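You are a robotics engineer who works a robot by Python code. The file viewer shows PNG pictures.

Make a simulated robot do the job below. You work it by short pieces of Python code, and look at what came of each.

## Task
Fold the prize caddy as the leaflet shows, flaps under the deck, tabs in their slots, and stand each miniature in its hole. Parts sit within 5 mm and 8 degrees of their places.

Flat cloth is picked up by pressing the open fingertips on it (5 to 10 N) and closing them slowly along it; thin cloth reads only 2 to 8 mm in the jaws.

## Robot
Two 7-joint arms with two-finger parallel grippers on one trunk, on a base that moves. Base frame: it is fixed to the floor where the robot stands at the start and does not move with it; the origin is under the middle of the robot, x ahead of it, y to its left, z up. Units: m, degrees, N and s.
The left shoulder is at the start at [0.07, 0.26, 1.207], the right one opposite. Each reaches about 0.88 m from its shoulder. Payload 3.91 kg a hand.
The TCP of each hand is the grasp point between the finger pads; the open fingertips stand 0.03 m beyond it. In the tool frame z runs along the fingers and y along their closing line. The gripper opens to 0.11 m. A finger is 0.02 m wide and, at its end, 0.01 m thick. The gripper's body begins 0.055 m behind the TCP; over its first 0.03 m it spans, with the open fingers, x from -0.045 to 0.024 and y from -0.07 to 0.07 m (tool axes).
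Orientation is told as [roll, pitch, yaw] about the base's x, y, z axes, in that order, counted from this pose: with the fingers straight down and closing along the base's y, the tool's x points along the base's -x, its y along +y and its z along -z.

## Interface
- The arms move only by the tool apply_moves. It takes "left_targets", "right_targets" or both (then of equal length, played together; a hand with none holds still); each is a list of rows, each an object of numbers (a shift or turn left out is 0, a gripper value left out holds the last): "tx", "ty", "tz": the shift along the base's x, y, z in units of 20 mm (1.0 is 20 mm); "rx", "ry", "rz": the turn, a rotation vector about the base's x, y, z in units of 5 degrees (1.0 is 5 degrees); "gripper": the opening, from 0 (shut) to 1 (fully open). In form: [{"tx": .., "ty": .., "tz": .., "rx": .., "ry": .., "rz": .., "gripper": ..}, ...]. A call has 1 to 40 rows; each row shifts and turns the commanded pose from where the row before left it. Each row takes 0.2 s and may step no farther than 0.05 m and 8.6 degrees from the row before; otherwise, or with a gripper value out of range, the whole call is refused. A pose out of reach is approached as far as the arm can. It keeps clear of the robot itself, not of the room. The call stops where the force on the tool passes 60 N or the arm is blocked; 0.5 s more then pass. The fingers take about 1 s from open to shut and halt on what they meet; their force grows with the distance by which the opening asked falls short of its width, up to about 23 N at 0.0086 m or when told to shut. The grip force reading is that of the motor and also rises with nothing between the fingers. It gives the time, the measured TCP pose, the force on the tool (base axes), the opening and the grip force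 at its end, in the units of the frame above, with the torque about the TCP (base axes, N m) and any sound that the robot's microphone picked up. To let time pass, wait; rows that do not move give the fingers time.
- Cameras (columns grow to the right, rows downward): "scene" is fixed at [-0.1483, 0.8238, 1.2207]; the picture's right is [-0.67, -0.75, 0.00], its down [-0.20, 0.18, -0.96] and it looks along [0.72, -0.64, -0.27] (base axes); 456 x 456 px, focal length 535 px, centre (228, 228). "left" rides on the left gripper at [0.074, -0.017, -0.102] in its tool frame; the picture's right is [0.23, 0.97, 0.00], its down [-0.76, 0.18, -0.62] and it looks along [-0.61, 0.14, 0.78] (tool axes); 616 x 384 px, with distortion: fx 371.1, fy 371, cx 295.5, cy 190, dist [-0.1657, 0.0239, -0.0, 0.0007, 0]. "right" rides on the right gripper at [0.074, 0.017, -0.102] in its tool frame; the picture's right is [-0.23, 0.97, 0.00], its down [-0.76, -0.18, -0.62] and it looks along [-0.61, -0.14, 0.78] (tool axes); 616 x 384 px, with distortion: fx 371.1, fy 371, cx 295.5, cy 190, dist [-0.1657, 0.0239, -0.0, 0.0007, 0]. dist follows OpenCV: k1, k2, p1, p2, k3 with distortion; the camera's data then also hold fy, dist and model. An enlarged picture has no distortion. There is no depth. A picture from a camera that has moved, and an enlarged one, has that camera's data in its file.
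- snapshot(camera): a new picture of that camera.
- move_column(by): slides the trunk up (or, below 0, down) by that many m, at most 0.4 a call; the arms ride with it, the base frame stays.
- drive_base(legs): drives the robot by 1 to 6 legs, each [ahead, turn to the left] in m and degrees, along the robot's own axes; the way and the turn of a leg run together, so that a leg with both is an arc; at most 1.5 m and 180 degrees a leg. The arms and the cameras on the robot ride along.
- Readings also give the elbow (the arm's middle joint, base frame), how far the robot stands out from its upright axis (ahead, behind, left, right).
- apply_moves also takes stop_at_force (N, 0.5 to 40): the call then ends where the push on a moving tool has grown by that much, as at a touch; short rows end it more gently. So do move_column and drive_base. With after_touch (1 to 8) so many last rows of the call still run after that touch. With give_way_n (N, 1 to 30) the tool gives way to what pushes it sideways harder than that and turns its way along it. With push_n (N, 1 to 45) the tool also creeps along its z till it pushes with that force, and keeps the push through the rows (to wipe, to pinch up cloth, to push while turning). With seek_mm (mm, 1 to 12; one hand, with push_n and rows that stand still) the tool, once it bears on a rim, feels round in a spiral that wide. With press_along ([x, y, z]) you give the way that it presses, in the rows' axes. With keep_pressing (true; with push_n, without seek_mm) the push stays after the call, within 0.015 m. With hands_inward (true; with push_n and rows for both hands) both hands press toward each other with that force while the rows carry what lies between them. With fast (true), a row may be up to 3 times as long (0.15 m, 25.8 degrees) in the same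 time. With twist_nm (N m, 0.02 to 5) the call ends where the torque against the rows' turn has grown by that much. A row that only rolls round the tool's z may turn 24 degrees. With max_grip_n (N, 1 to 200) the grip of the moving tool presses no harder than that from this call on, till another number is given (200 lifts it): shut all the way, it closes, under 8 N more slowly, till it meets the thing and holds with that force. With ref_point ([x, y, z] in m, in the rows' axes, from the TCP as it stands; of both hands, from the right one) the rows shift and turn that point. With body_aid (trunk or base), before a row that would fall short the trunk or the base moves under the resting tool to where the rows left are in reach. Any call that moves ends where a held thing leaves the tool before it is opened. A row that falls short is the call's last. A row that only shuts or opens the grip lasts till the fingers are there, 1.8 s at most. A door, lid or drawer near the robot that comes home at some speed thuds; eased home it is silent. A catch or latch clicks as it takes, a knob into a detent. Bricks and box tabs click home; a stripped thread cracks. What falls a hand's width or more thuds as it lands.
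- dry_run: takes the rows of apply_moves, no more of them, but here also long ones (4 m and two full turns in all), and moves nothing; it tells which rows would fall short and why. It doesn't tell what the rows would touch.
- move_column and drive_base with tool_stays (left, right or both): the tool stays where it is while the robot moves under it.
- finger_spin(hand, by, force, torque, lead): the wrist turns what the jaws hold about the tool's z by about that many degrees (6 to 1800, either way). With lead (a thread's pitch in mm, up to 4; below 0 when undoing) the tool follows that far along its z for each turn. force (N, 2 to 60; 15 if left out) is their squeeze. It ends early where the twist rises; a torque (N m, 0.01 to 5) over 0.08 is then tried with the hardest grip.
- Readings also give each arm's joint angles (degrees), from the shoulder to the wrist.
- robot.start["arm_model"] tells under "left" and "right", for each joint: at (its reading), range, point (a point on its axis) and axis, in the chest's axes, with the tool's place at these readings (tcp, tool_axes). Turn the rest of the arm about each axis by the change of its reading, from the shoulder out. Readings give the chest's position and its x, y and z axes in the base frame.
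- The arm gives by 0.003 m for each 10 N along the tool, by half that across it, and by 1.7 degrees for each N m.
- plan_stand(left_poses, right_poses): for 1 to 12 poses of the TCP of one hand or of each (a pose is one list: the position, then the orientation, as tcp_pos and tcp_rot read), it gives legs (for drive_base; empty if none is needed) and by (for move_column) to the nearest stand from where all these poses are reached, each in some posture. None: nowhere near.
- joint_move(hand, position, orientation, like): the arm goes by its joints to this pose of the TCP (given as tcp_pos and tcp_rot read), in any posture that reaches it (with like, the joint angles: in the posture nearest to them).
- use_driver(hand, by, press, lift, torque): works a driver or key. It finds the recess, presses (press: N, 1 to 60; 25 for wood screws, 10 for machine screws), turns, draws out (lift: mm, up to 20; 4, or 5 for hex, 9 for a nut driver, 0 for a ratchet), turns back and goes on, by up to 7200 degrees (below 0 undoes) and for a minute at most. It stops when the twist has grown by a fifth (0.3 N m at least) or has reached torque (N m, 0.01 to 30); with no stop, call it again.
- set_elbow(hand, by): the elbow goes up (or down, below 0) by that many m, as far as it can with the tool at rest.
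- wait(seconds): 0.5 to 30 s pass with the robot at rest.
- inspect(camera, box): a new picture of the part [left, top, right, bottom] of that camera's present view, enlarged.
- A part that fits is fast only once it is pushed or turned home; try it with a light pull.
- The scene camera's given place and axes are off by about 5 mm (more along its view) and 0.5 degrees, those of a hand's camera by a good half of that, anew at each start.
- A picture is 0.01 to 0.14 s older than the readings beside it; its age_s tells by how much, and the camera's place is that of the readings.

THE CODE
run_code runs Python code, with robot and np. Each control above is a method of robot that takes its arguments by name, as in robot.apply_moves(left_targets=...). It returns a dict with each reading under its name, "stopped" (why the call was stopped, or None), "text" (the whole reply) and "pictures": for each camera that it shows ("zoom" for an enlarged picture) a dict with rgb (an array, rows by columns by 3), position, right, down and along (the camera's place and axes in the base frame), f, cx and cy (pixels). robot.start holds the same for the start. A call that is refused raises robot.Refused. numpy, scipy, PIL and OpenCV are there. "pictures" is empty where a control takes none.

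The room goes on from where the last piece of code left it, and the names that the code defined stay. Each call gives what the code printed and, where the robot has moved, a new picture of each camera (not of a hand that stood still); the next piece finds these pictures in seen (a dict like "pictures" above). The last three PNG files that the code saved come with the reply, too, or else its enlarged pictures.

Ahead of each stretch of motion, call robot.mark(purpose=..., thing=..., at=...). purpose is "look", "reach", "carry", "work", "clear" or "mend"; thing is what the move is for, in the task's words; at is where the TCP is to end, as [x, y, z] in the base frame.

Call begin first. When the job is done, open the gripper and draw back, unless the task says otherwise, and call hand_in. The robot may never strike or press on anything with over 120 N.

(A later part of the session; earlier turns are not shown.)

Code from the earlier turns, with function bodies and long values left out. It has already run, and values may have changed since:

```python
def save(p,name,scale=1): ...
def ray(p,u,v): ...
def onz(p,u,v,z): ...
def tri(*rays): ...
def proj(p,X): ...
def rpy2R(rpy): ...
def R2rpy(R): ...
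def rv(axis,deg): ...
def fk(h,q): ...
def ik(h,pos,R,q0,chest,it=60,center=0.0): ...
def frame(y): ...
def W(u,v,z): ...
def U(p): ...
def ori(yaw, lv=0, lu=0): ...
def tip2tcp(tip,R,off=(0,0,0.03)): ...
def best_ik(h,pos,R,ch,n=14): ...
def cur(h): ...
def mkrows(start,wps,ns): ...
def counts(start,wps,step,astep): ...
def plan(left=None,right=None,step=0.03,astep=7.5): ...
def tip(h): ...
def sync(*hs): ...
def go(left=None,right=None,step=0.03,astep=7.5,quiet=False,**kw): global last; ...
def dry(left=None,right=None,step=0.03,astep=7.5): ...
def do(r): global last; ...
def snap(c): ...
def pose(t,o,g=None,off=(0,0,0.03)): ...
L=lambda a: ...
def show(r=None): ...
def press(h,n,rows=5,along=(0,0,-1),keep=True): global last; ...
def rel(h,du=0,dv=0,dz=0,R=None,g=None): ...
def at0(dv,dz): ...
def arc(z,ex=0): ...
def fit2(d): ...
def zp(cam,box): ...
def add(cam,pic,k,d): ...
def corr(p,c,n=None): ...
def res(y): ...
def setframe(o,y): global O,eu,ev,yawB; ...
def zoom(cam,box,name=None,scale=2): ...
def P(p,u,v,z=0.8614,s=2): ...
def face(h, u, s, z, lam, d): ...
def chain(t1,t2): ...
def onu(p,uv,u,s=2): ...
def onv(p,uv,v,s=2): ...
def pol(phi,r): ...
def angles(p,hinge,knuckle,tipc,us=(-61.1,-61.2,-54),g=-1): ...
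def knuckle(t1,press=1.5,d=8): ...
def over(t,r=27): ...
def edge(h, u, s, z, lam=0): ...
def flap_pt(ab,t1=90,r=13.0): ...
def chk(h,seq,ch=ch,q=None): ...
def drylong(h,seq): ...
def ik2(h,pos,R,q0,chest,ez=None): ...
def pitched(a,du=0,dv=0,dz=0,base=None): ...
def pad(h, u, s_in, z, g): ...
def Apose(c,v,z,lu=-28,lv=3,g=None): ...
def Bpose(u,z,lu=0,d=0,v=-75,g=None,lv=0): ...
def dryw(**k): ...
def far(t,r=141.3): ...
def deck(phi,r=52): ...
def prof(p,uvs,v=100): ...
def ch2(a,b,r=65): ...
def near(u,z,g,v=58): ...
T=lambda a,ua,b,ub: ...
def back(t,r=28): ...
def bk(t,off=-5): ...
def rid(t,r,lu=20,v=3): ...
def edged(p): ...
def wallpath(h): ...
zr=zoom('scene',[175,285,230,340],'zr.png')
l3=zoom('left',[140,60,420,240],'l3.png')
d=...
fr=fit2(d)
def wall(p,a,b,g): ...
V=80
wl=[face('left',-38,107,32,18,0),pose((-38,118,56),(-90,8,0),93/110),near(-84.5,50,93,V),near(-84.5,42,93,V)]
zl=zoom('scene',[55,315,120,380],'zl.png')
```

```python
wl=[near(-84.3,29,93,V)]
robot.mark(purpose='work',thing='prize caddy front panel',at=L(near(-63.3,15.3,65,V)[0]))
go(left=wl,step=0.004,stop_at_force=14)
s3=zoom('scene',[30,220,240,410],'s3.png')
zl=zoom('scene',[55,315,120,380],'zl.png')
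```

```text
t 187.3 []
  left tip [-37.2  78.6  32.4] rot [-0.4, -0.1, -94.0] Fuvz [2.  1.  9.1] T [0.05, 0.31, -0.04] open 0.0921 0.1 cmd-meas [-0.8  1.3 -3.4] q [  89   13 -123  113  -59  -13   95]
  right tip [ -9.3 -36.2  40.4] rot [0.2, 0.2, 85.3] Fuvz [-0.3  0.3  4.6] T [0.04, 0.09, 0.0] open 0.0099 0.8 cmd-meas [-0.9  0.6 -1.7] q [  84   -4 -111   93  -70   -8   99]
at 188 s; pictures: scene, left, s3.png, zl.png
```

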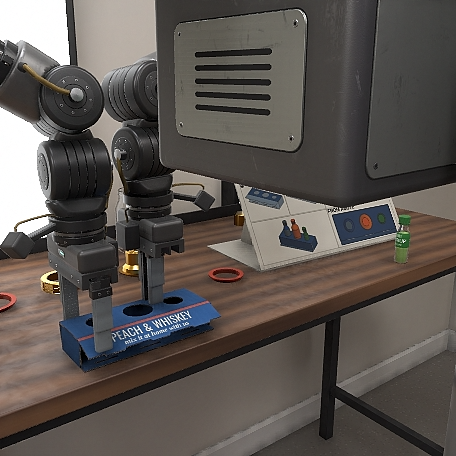

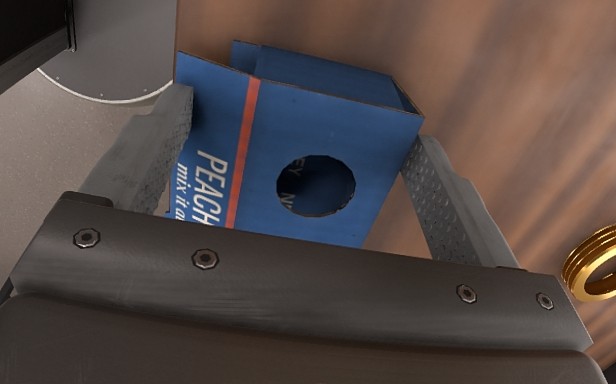

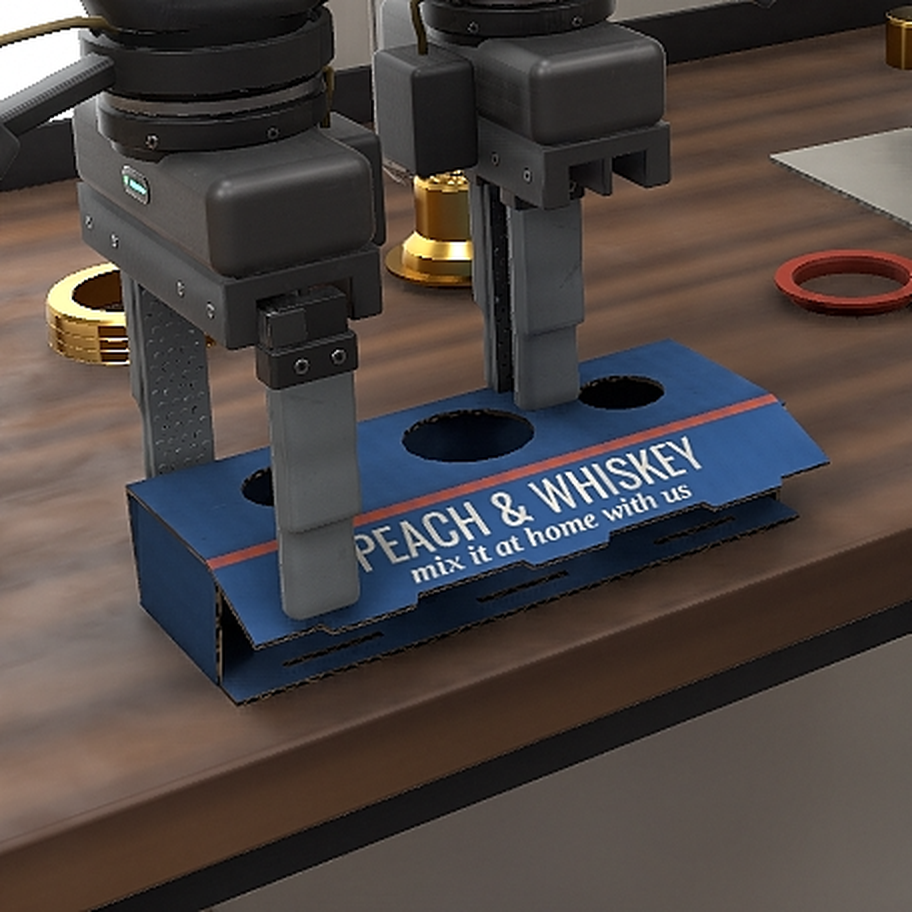

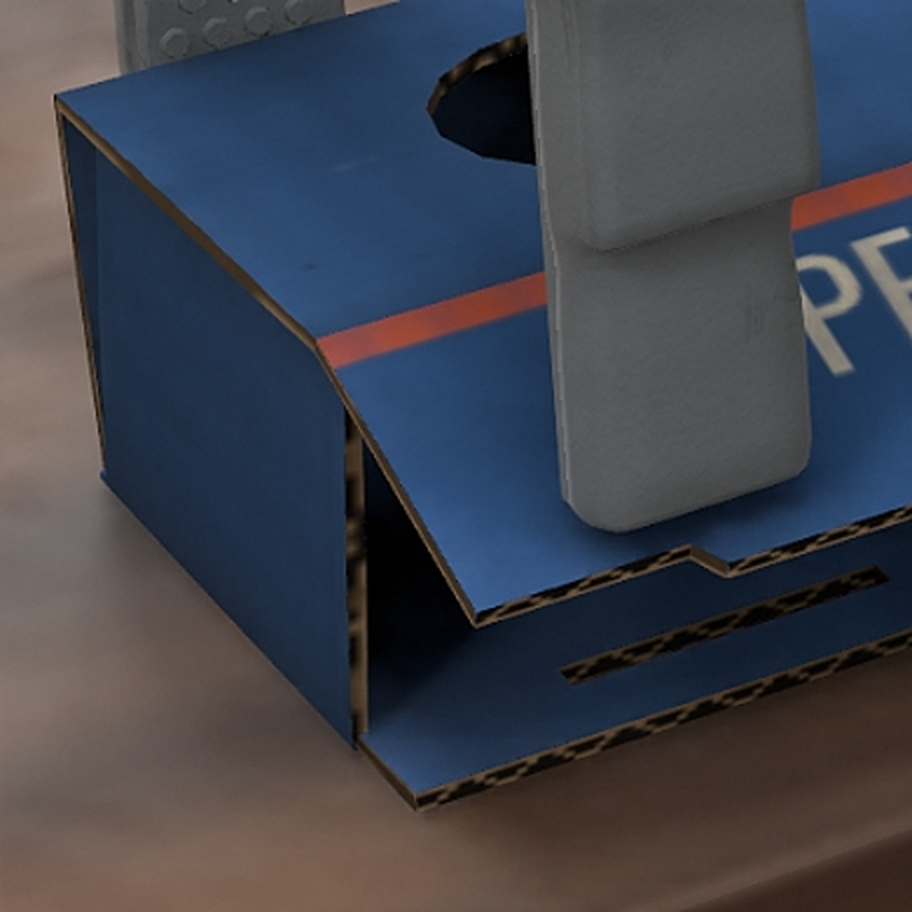

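```python
prof(zl,[(56,96),(316,339),(478,613)],v=100)
wl=[near(-83.3,25.5,89.5,V),near(-81.2,22.5,86,V),near(-77.5,19.5,81,V)]
wr=[rel('right',dz=0.3),rel('right',du=-0.3,dz=0.8),rel('right',du=-0.8,dz=1.5)]
go(left=wl,right=wr,step=0.004)
s3=zoom('scene',[30,220,240,410],'s3.png')
zl=zoom('scene',[55,315,120,380],'zl.png')
```

```text
[  6.9 100.   38.9] len 38.5 ang 79.7
   [-57.6 100.   40. ] len 64.5 ang 179.0
   [-91.4 100.   27.9] len 35.9 ang 199.7
t 188.7 []
  left tip [-37.6  78.7  20.7] rot [-0.5, -0.1, -94.0] Fuvz [0.  0.  6.1] T [0.02, 0.18, 0.0] open 0.0823 2.5 cmd-meas [ 0.3  1.2 -1.2] q [  87   13 -124  112  -58  -14   94]
  right tip [-10.6 -34.8  41.5] rot [0.0, 0.2, 85.3] Fuvz [0.3 0.  0. ] T [0.01, 0.02, -0.02] open 0.0098 0.1 cmd-meas [-0.3 -0.8 -1.3] q [  84   -4 -111   93  -70   -8   99]
at 189 s; pictures: scene, left, s3.png, zl.png
```

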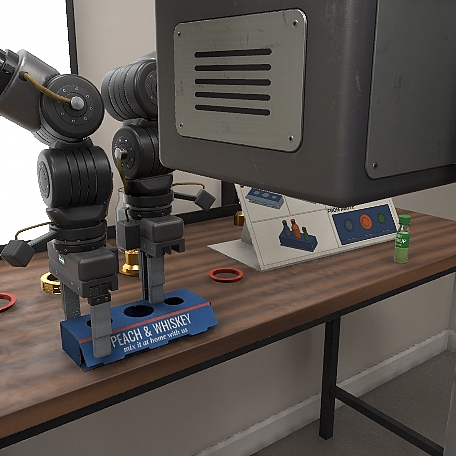

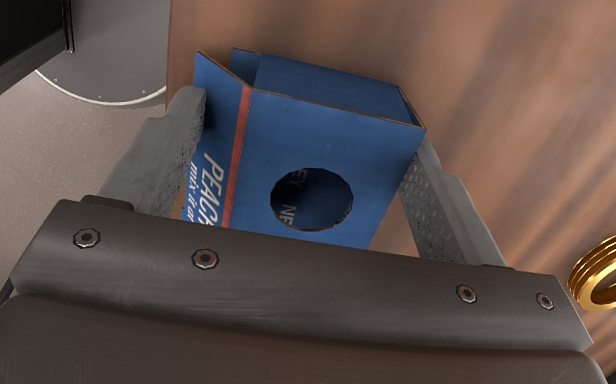

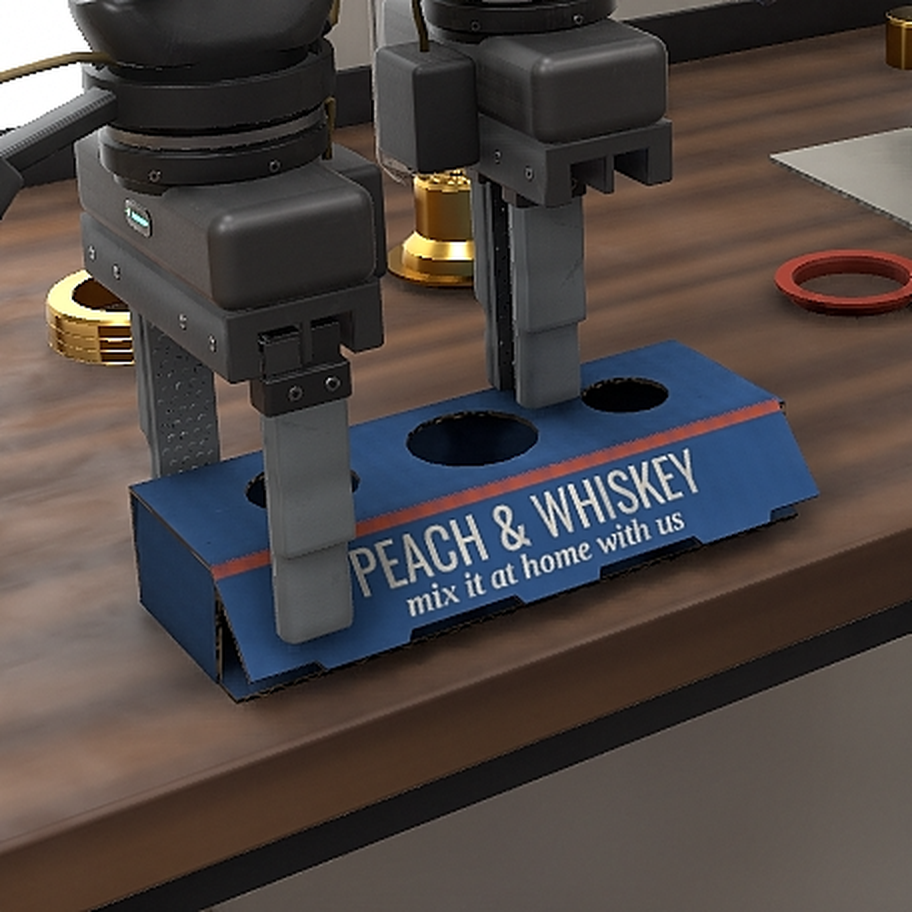

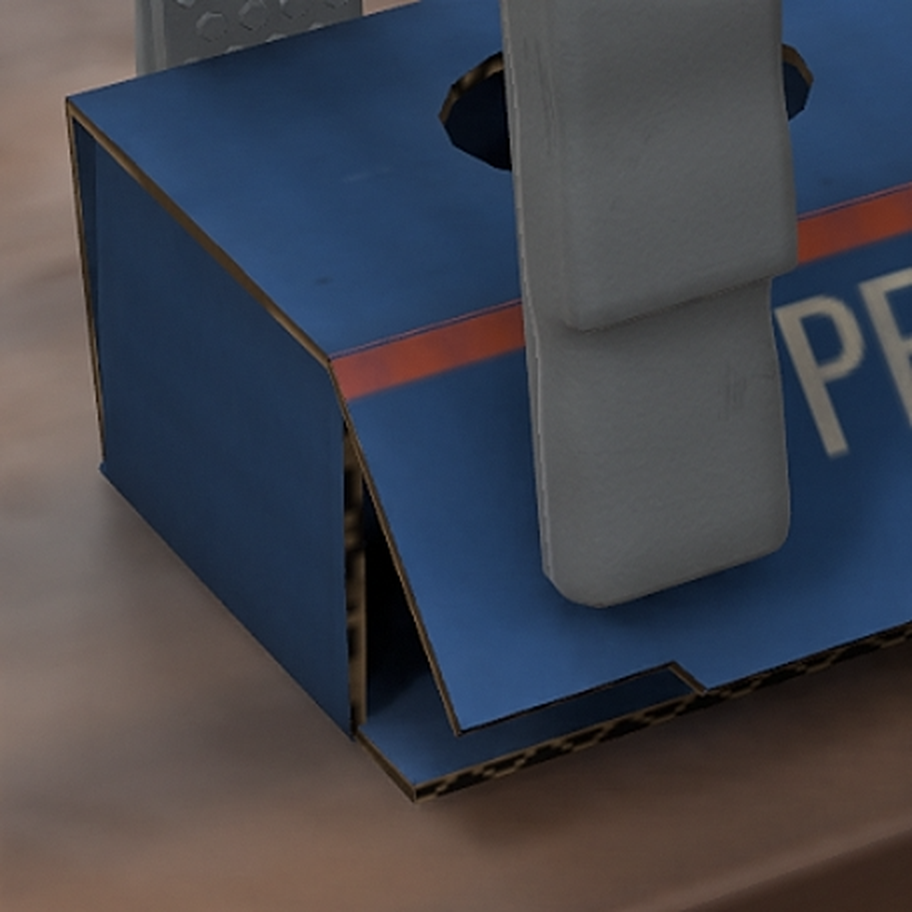

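```python
l3=zoom('left',[170,30,450,205],'l3.png')
zr=zoom('scene',[175,285,230,340],'zr.png')
print(U(P(zl,415,787)),U(P(zl,104,466)))
prof(zl,[(68,97),(331,357),(461,729)],v=100)
print(onv(zl,(672,661),80),onv(zl,(706,690),78))
```

```text
[-72.6  99.8   1.9] [  1.4 100.4   1.9]
   [  3.4 100.   40.1] len 39.2 ang 85.0
   [-61.  100.   39.6] len 64.4 ang 180.4
   [-85.3 100.   13.8] len 35.4 ang 226.7
[-84.9  80.   13.3] [-87.3  78.   10.9]
at 189 s; pictures: l3.png, zr.png
```

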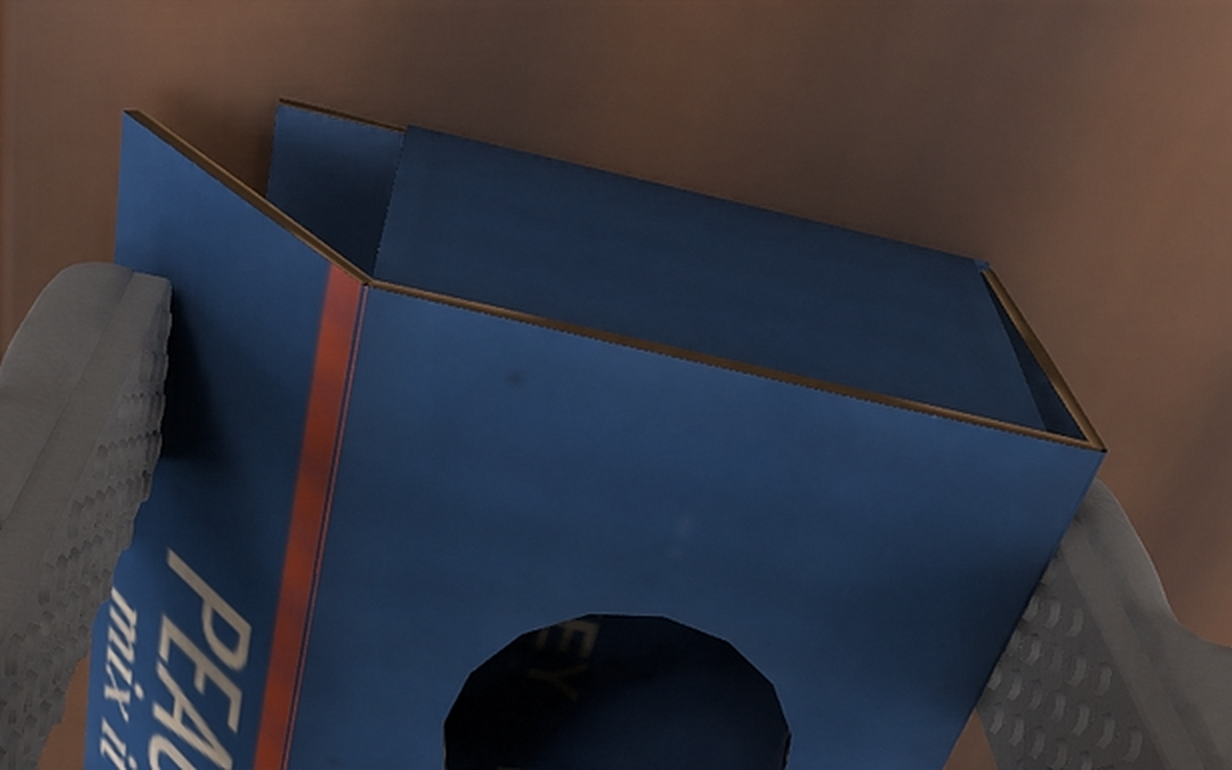

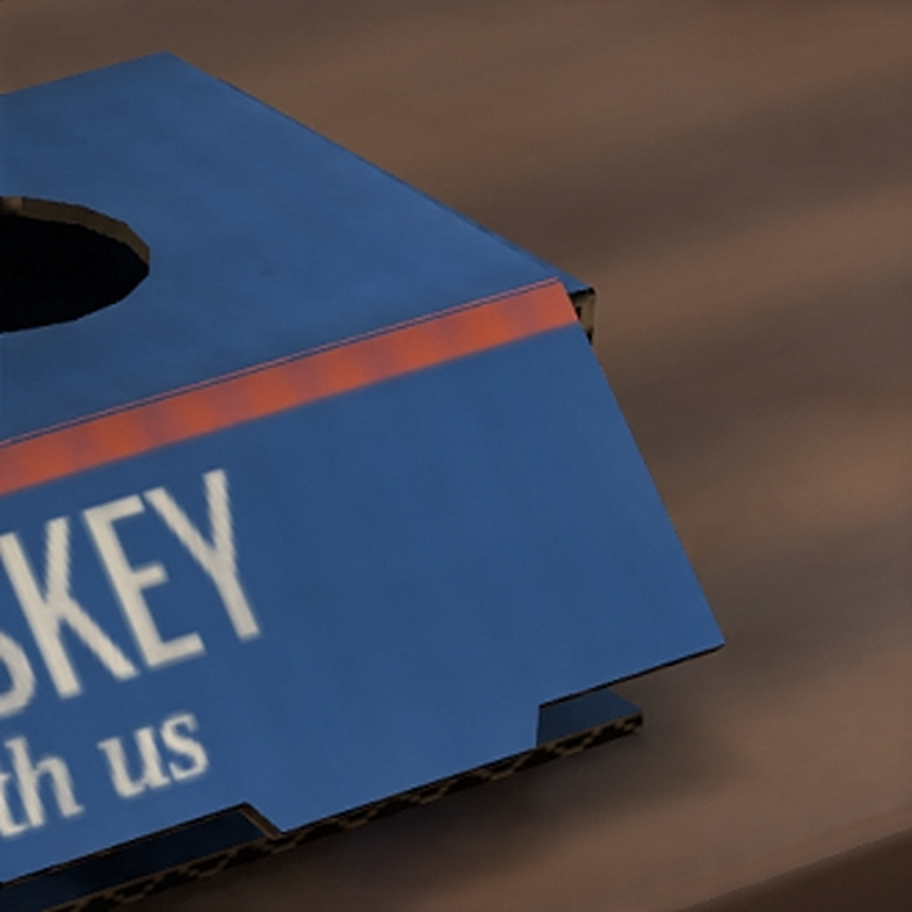

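```python
wl=[near(-75.5,19.5,78.5,V),near(-73.5,20,76.5,V),near(-71,21,73.5,V)]
wl=[(w[0],w[1],g/110) for w,g in zip(wl,(77.7,74.5,71.3))]
wr=[pose((-14,-45,49),(90,-2,0)),face('right',-30,112,48,12,0),face('right',-31,110,27,16,0)]
go(left=wl,right=wr,step=0.02)
s3=zoom('scene',[30,220,240,410],'s3.png')
zl=zoom('scene',[55,315,120,380],'zl.png')
l3=zoom('left',[170,30,450,205],'l3.png')
```

```text
t 190.8 []
  left tip [-34.   79.5  21.3] rot [0.0, 0.1, -94.1] Fuvz [ 0.  -0.2  1.2] T [0.02, 0.03, -0.01] open 0.0737 6.0 cmd-meas [-0.2  0.6 -0.3] q [  88   13 -124  112  -58  -14   94]
  right tip [ -30.3 -120.6   24.8] rot [0.1, -15.6, 85.3] Fuvz [ 0.8  0.1 -0.3] T [-0.02, 0.03, 0.01] open 0.0098 0.2 cmd-meas [-0.7  0.7 -0.6] q [  78   22 -111  113  -54  -20   86]
at 191 s; pictures: scene, right, left, s3.png, zl.png, l3.png
```

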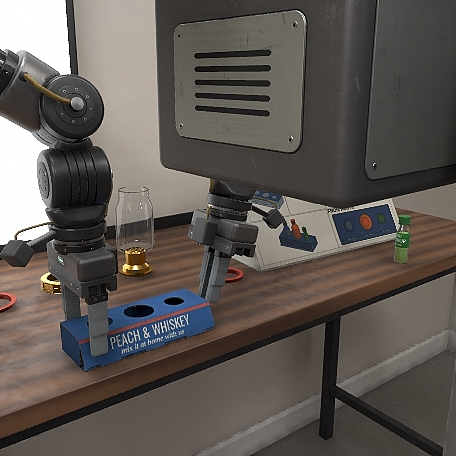

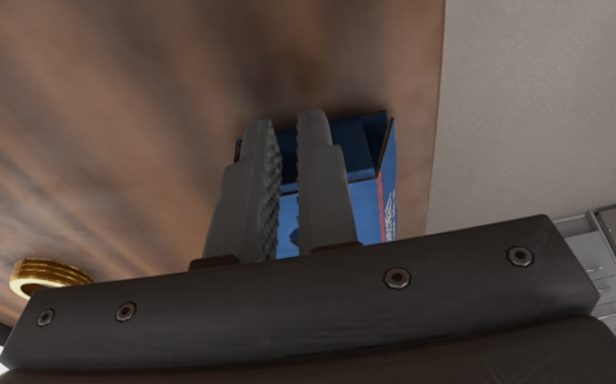

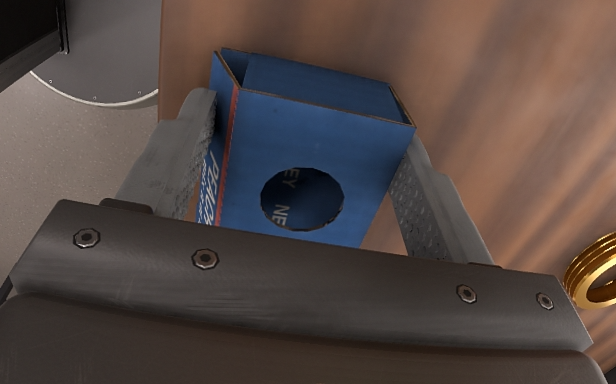

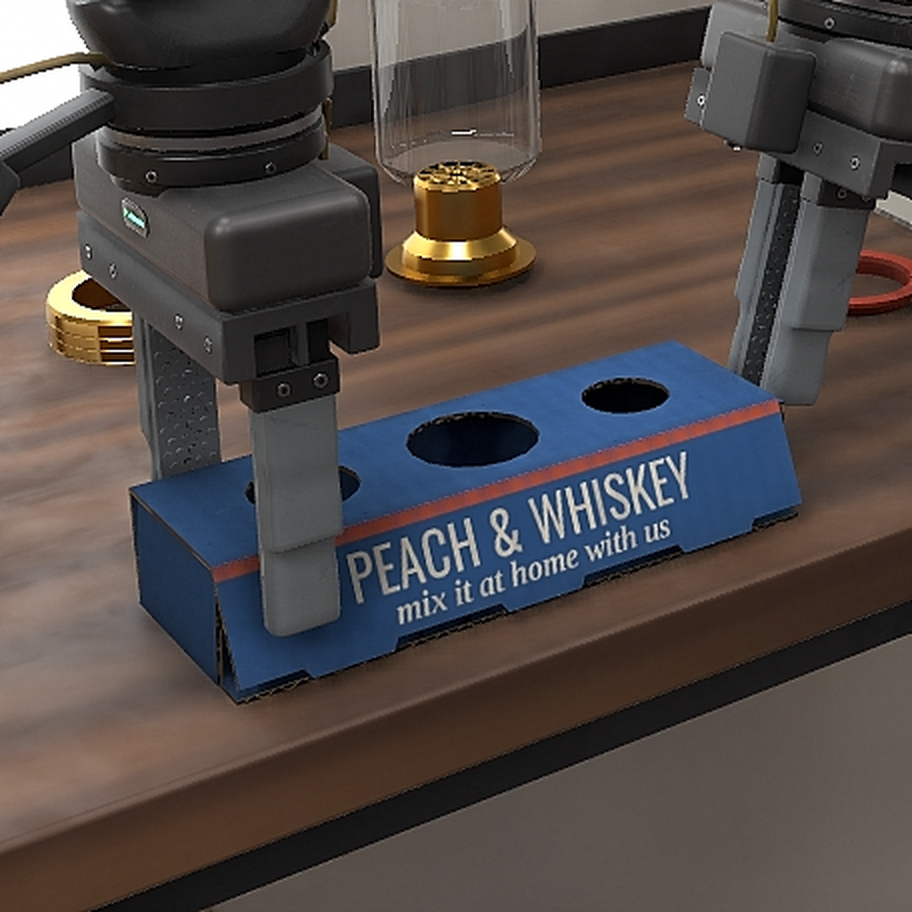

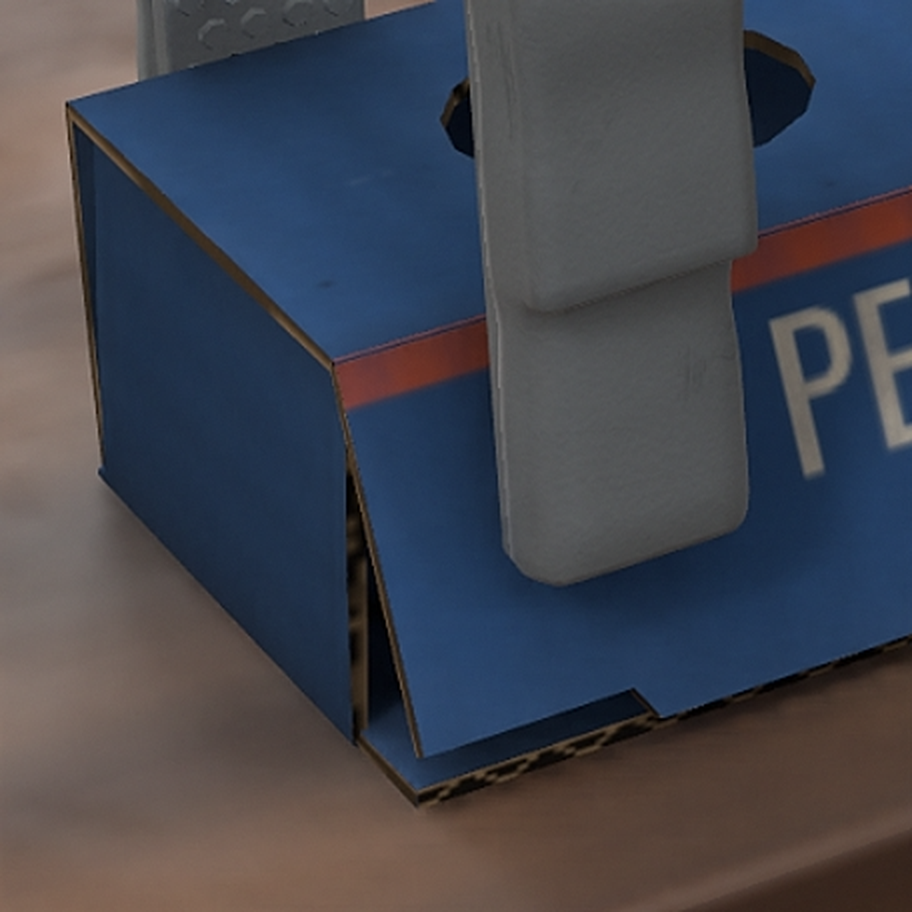

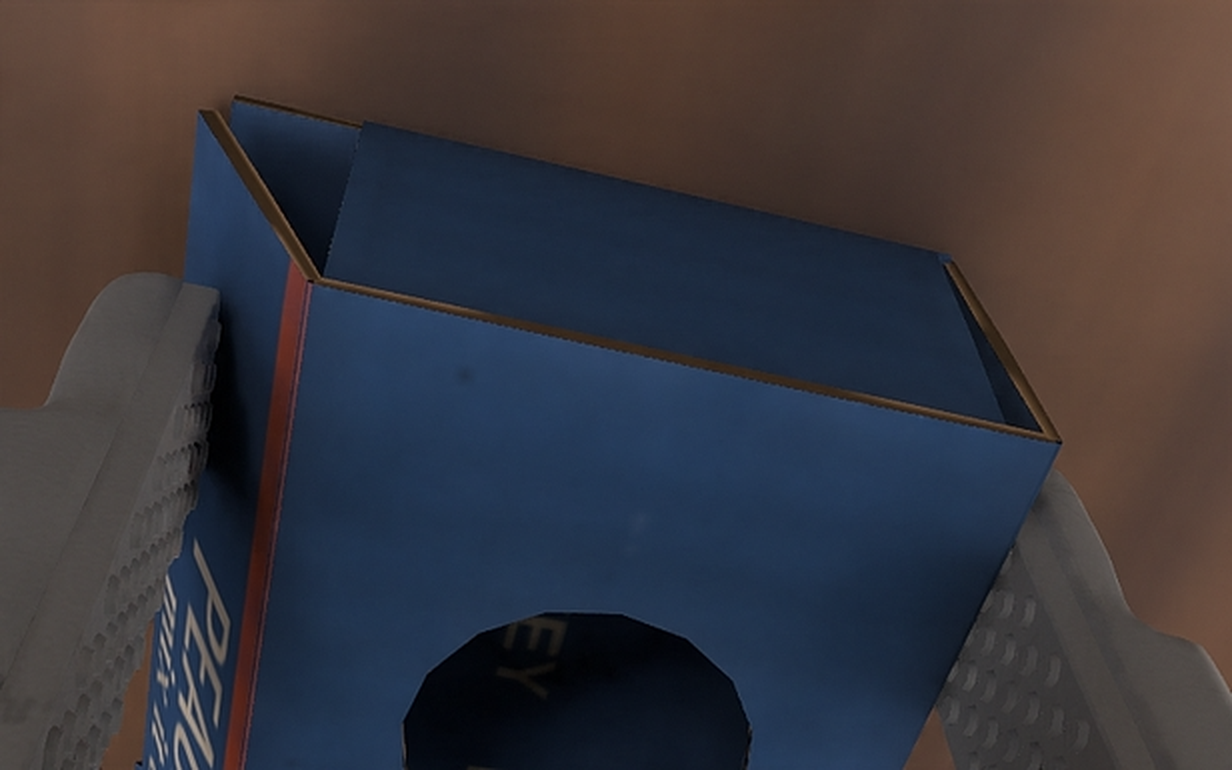

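```python
prof(zl,[(68,101),(333,362),(423,755)],v=100); print(onv(zl,(660,717),78))
def strad(far,g,z,lu,gc): return pose((far-g/2,V,z),(-90,0,lu),gc/110)
wl=[strad(2.0,73.5,22.6,2,71.3),strad(1.7,71,22.6,2,68.2)]
wr=[face('right',-31,104,27,16,0),face('right',-31,100.6,27,16,0)]
robot.mark(purpose='work',thing='prize caddy front panel and right end wall',at=L(wl[-1][0]))
go(left=wl,right=wr,step=0.003)
zr=zoom('scene',[175,285,230,340],'zr.png')
zl=zoom('scene',[55,315,120,380],'zl.png')
r3=zoom('right',[200,80,440,230],'r3.png')
```

```text
[  3.5 100.   39.7] len 38.9 ang 84.8
   [-61.4 100.   39.3] len 64.9 ang 180.4
   [-75.8 100.    6.7] len 35.6 ang 246.2
[-76.5  78.    3.1]
t 191.9 []
  left tip [-33.4  79.5  22.9] rot [-2.0, 0.2, -94.2] Fuvz [-0.2  0.6 -0.4] T [0.0, 0.04, 0.0] open 0.0713 7.1 cmd-meas [-0.4  0.6 -0.3] q [  88   13 -123  110  -58  -11   92]
  right tip [ -29.4 -111.4   25.2] rot [0.2, -15.6, 85.3] Fuvz [ 0.9 -1.2  0.1] T [0.01, -0.01, 0.0] open 0.0097 0.0 cmd-meas [-1.7  1.  -1. ] q [  78   20 -110  112  -55  -20   87]
at 192 s; pictures: scene, right, zr.png, zl.png, r3.png
```

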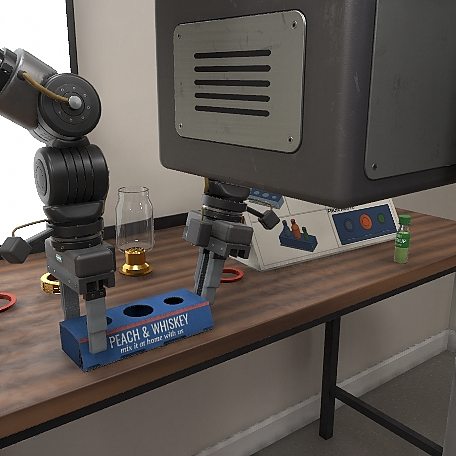

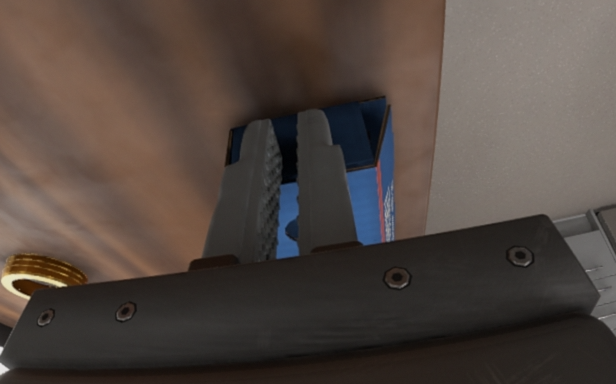

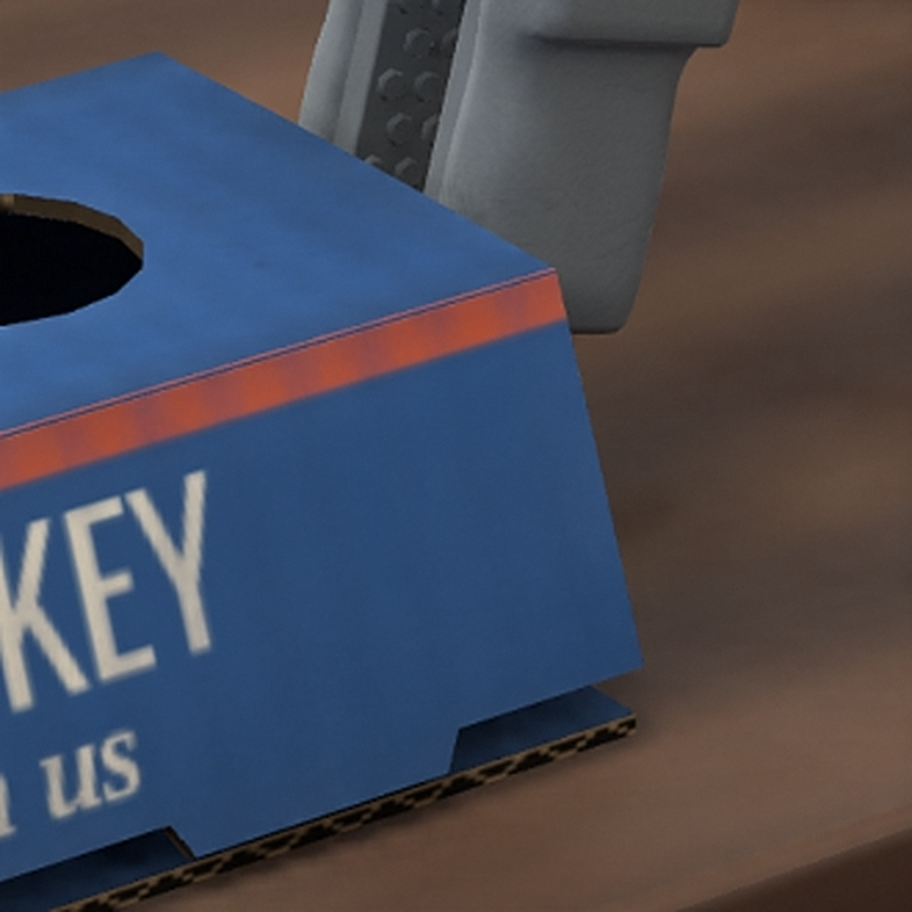

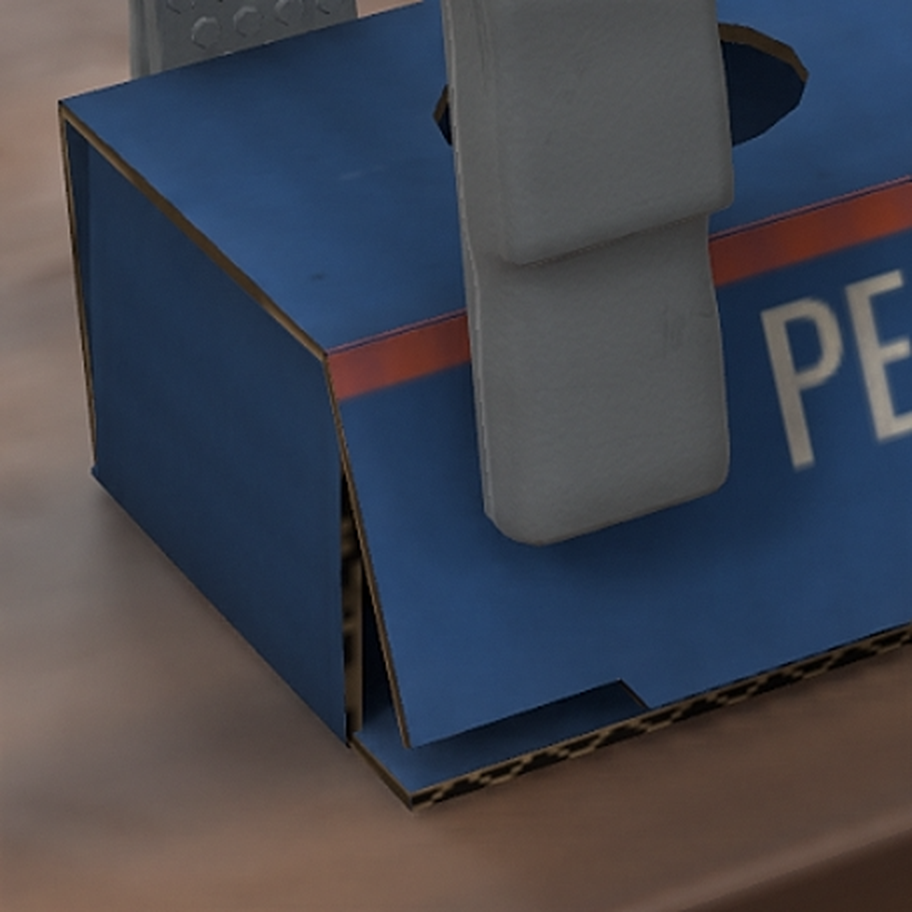

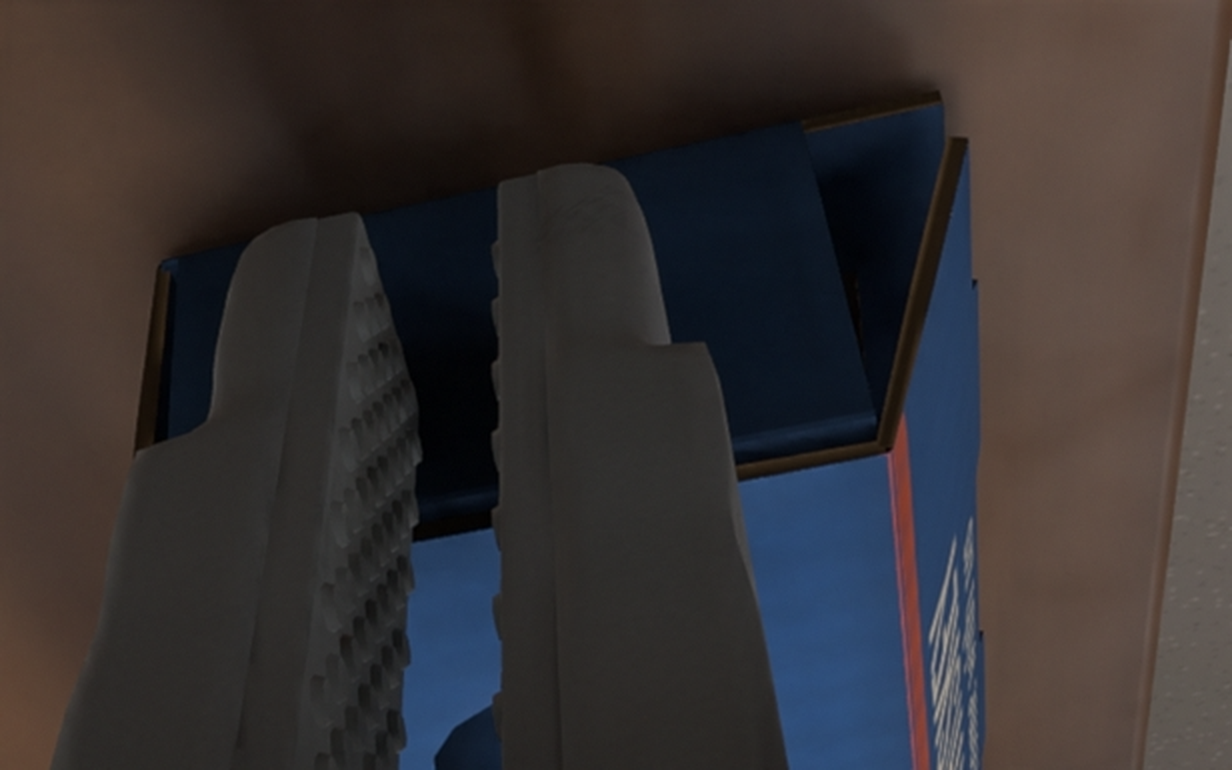

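```python
wl=[strad(1.5,67.5,22.9,2,64.3),strad(1.5,67.5,22.9,2,64.3)]
wr=[face('right',-31,99.2,27,16,0)]*2
go(left=wl,right=wr,step=0.003)
zr=zoom('scene',[175,285,230,340],'zr.png')
zl=zoom('scene',[55,315,120,380],'zl.png')
r3=zoom('right',[200,80,440,230],'r3.png')
```

```text
t 192.9 []
  left tip [-31.9  78.7  21.8] rot [-2.0, 0.2, -94.2] Fuvz [-0.9  0.2 -0.5] T [0.0, 0.0, 0.01] open 0.0654 9.2 cmd-meas [-0.3  1.4  1.1] q [  88   13 -123  110  -58  -11   92]
  right tip [ -29.8 -109.7   24.7] rot [0.2, -15.6, 85.3] Fuvz [ 0.5 -0.3 -0.3] T [0.0, 0.03, -0.02] open 0.0098 0.0 cmd-meas [-1.3  0.7 -0.5] q [  78   20 -110  112  -55  -20   87]
at 193 s; pictures: scene, left, zr.png, zl.png, r3.png
```

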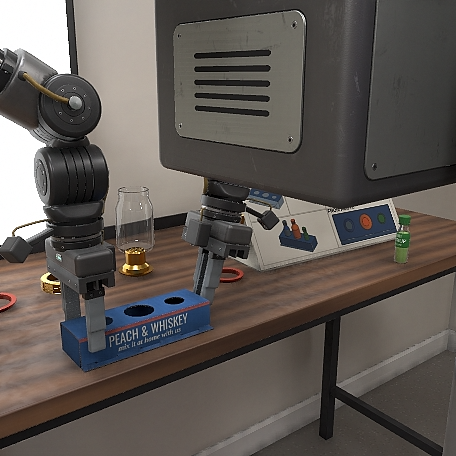

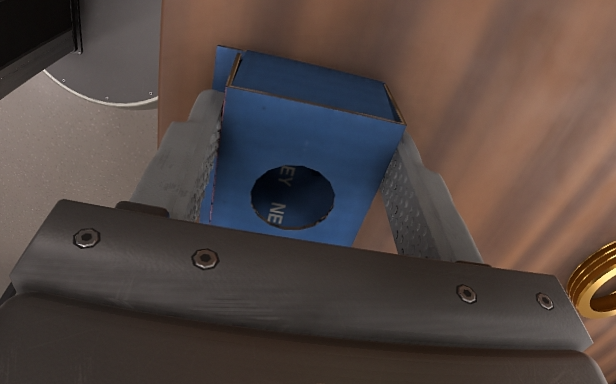

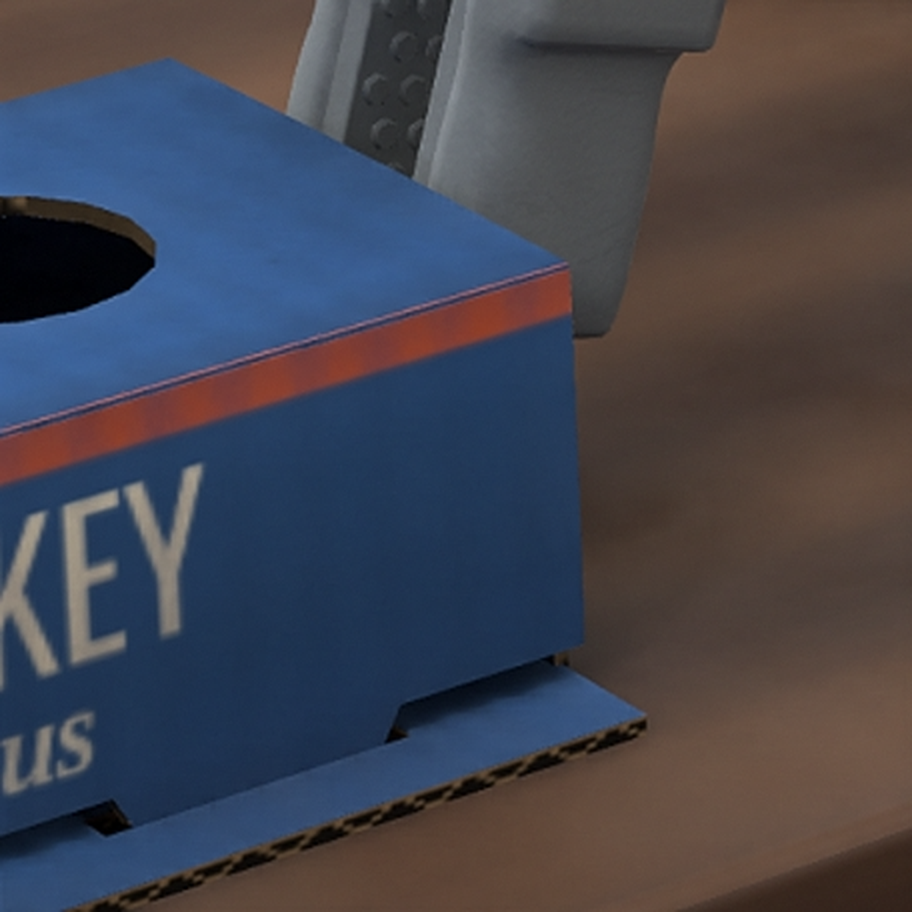

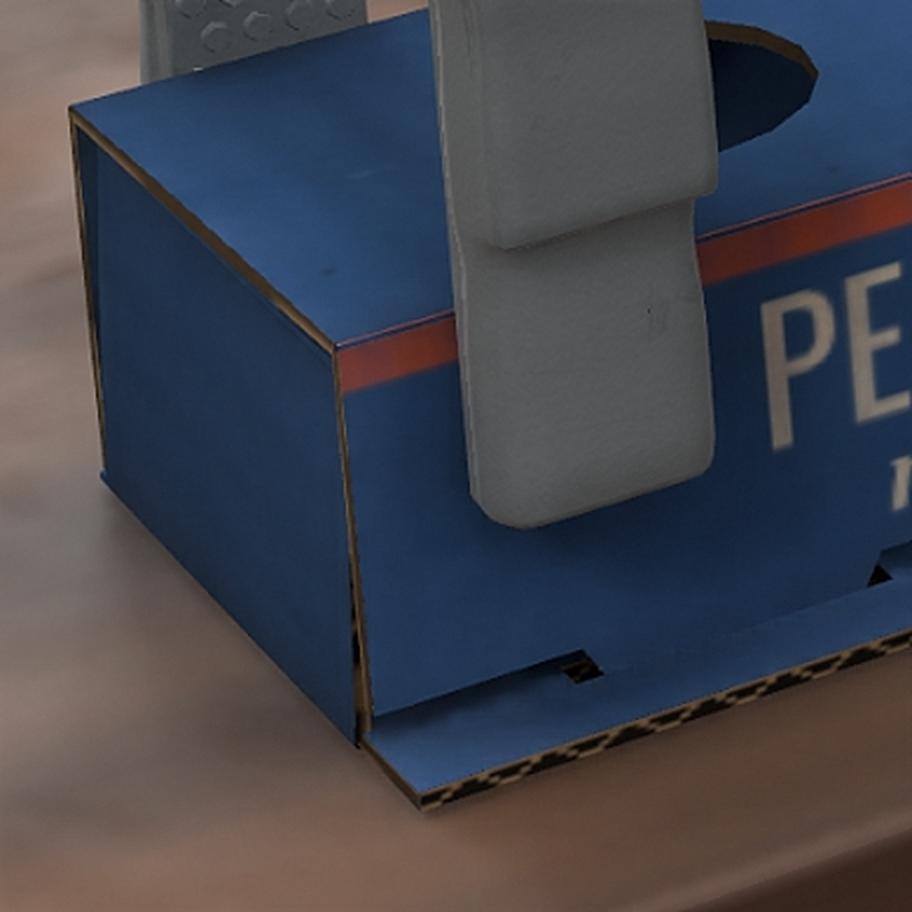

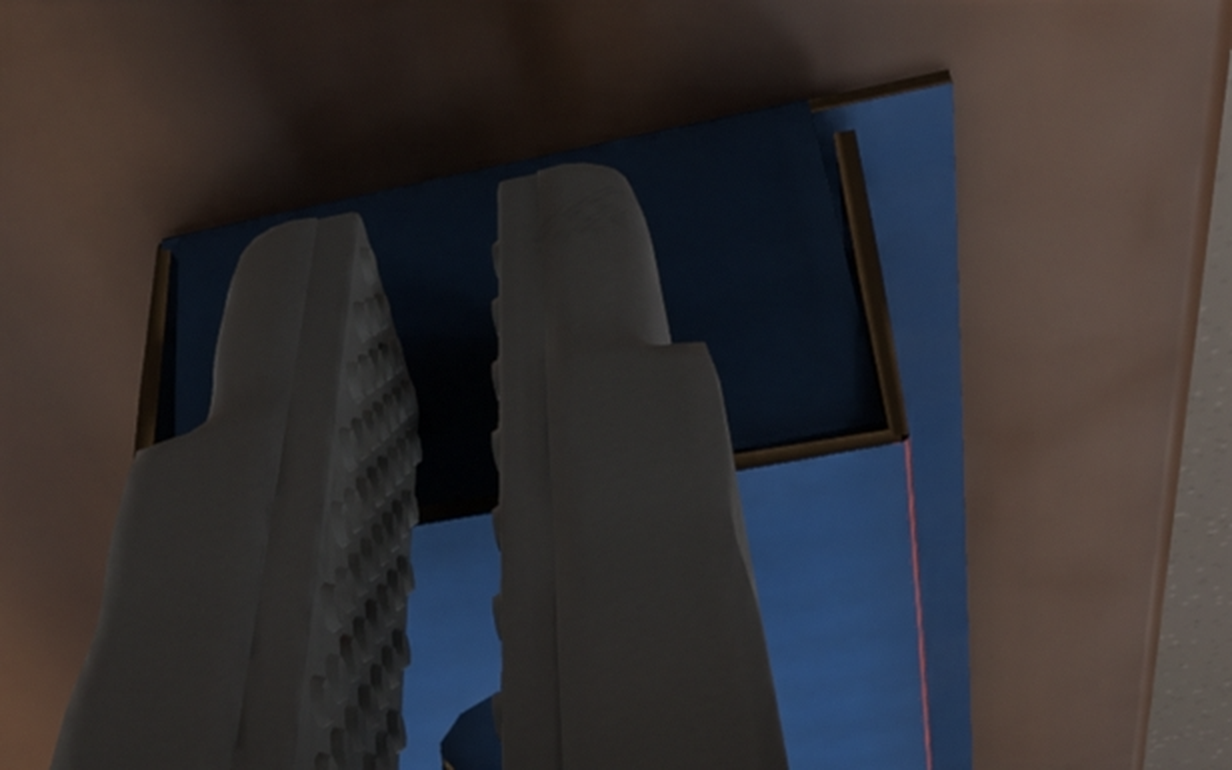

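```python
wl=[strad(1.0,66,22.9,2,61),strad(1.0,66,22.6,1.5,61),strad(1.0,66,22.2,1,61)]
wr=[face('right',-34,105,46,10,0),pose((-46,-80,50),(90,-2,0)),pose((-49,-35,46),(90,0,0))]
robot.mark(purpose='work',thing='prize caddy tabs',at=L(wr[-1][0]))
go(left=wl,right=wr,step=0.02)
zr=zoom('scene',[175,285,230,340],'zr.png')
zl=zoom('scene',[55,315,120,380],'zl.png')
l3=zoom('left',[170,30,450,205],'l3.png')
```

```text
t 195.1 ['heard: click, click, click']
  left tip [-31.4  78.8  21.5] rot [-0.9, 0.1, -94.1] Fuvz [-0.4  0.2  0.6] T [0.06, 0.05, -0.05] open 0.0654 12.7 cmd-meas [-0.6  1.3  0.7] q [  88   13 -123  110  -58  -12   92]
  right tip [-48.9 -34.7  48. ] rot [0.0, 0.2, 85.2] Fuvz [ 0.8  0.4 -0.7] T [-0.02, -0.05, 0.02] open 0.0098 0.1 cmd-meas [-0.1 -0.4 -2. ] q [  84   -5 -111  101  -72  -10  108]
at 195 s; pictures: scene, right, zr.png, zl.png, l3.png
```

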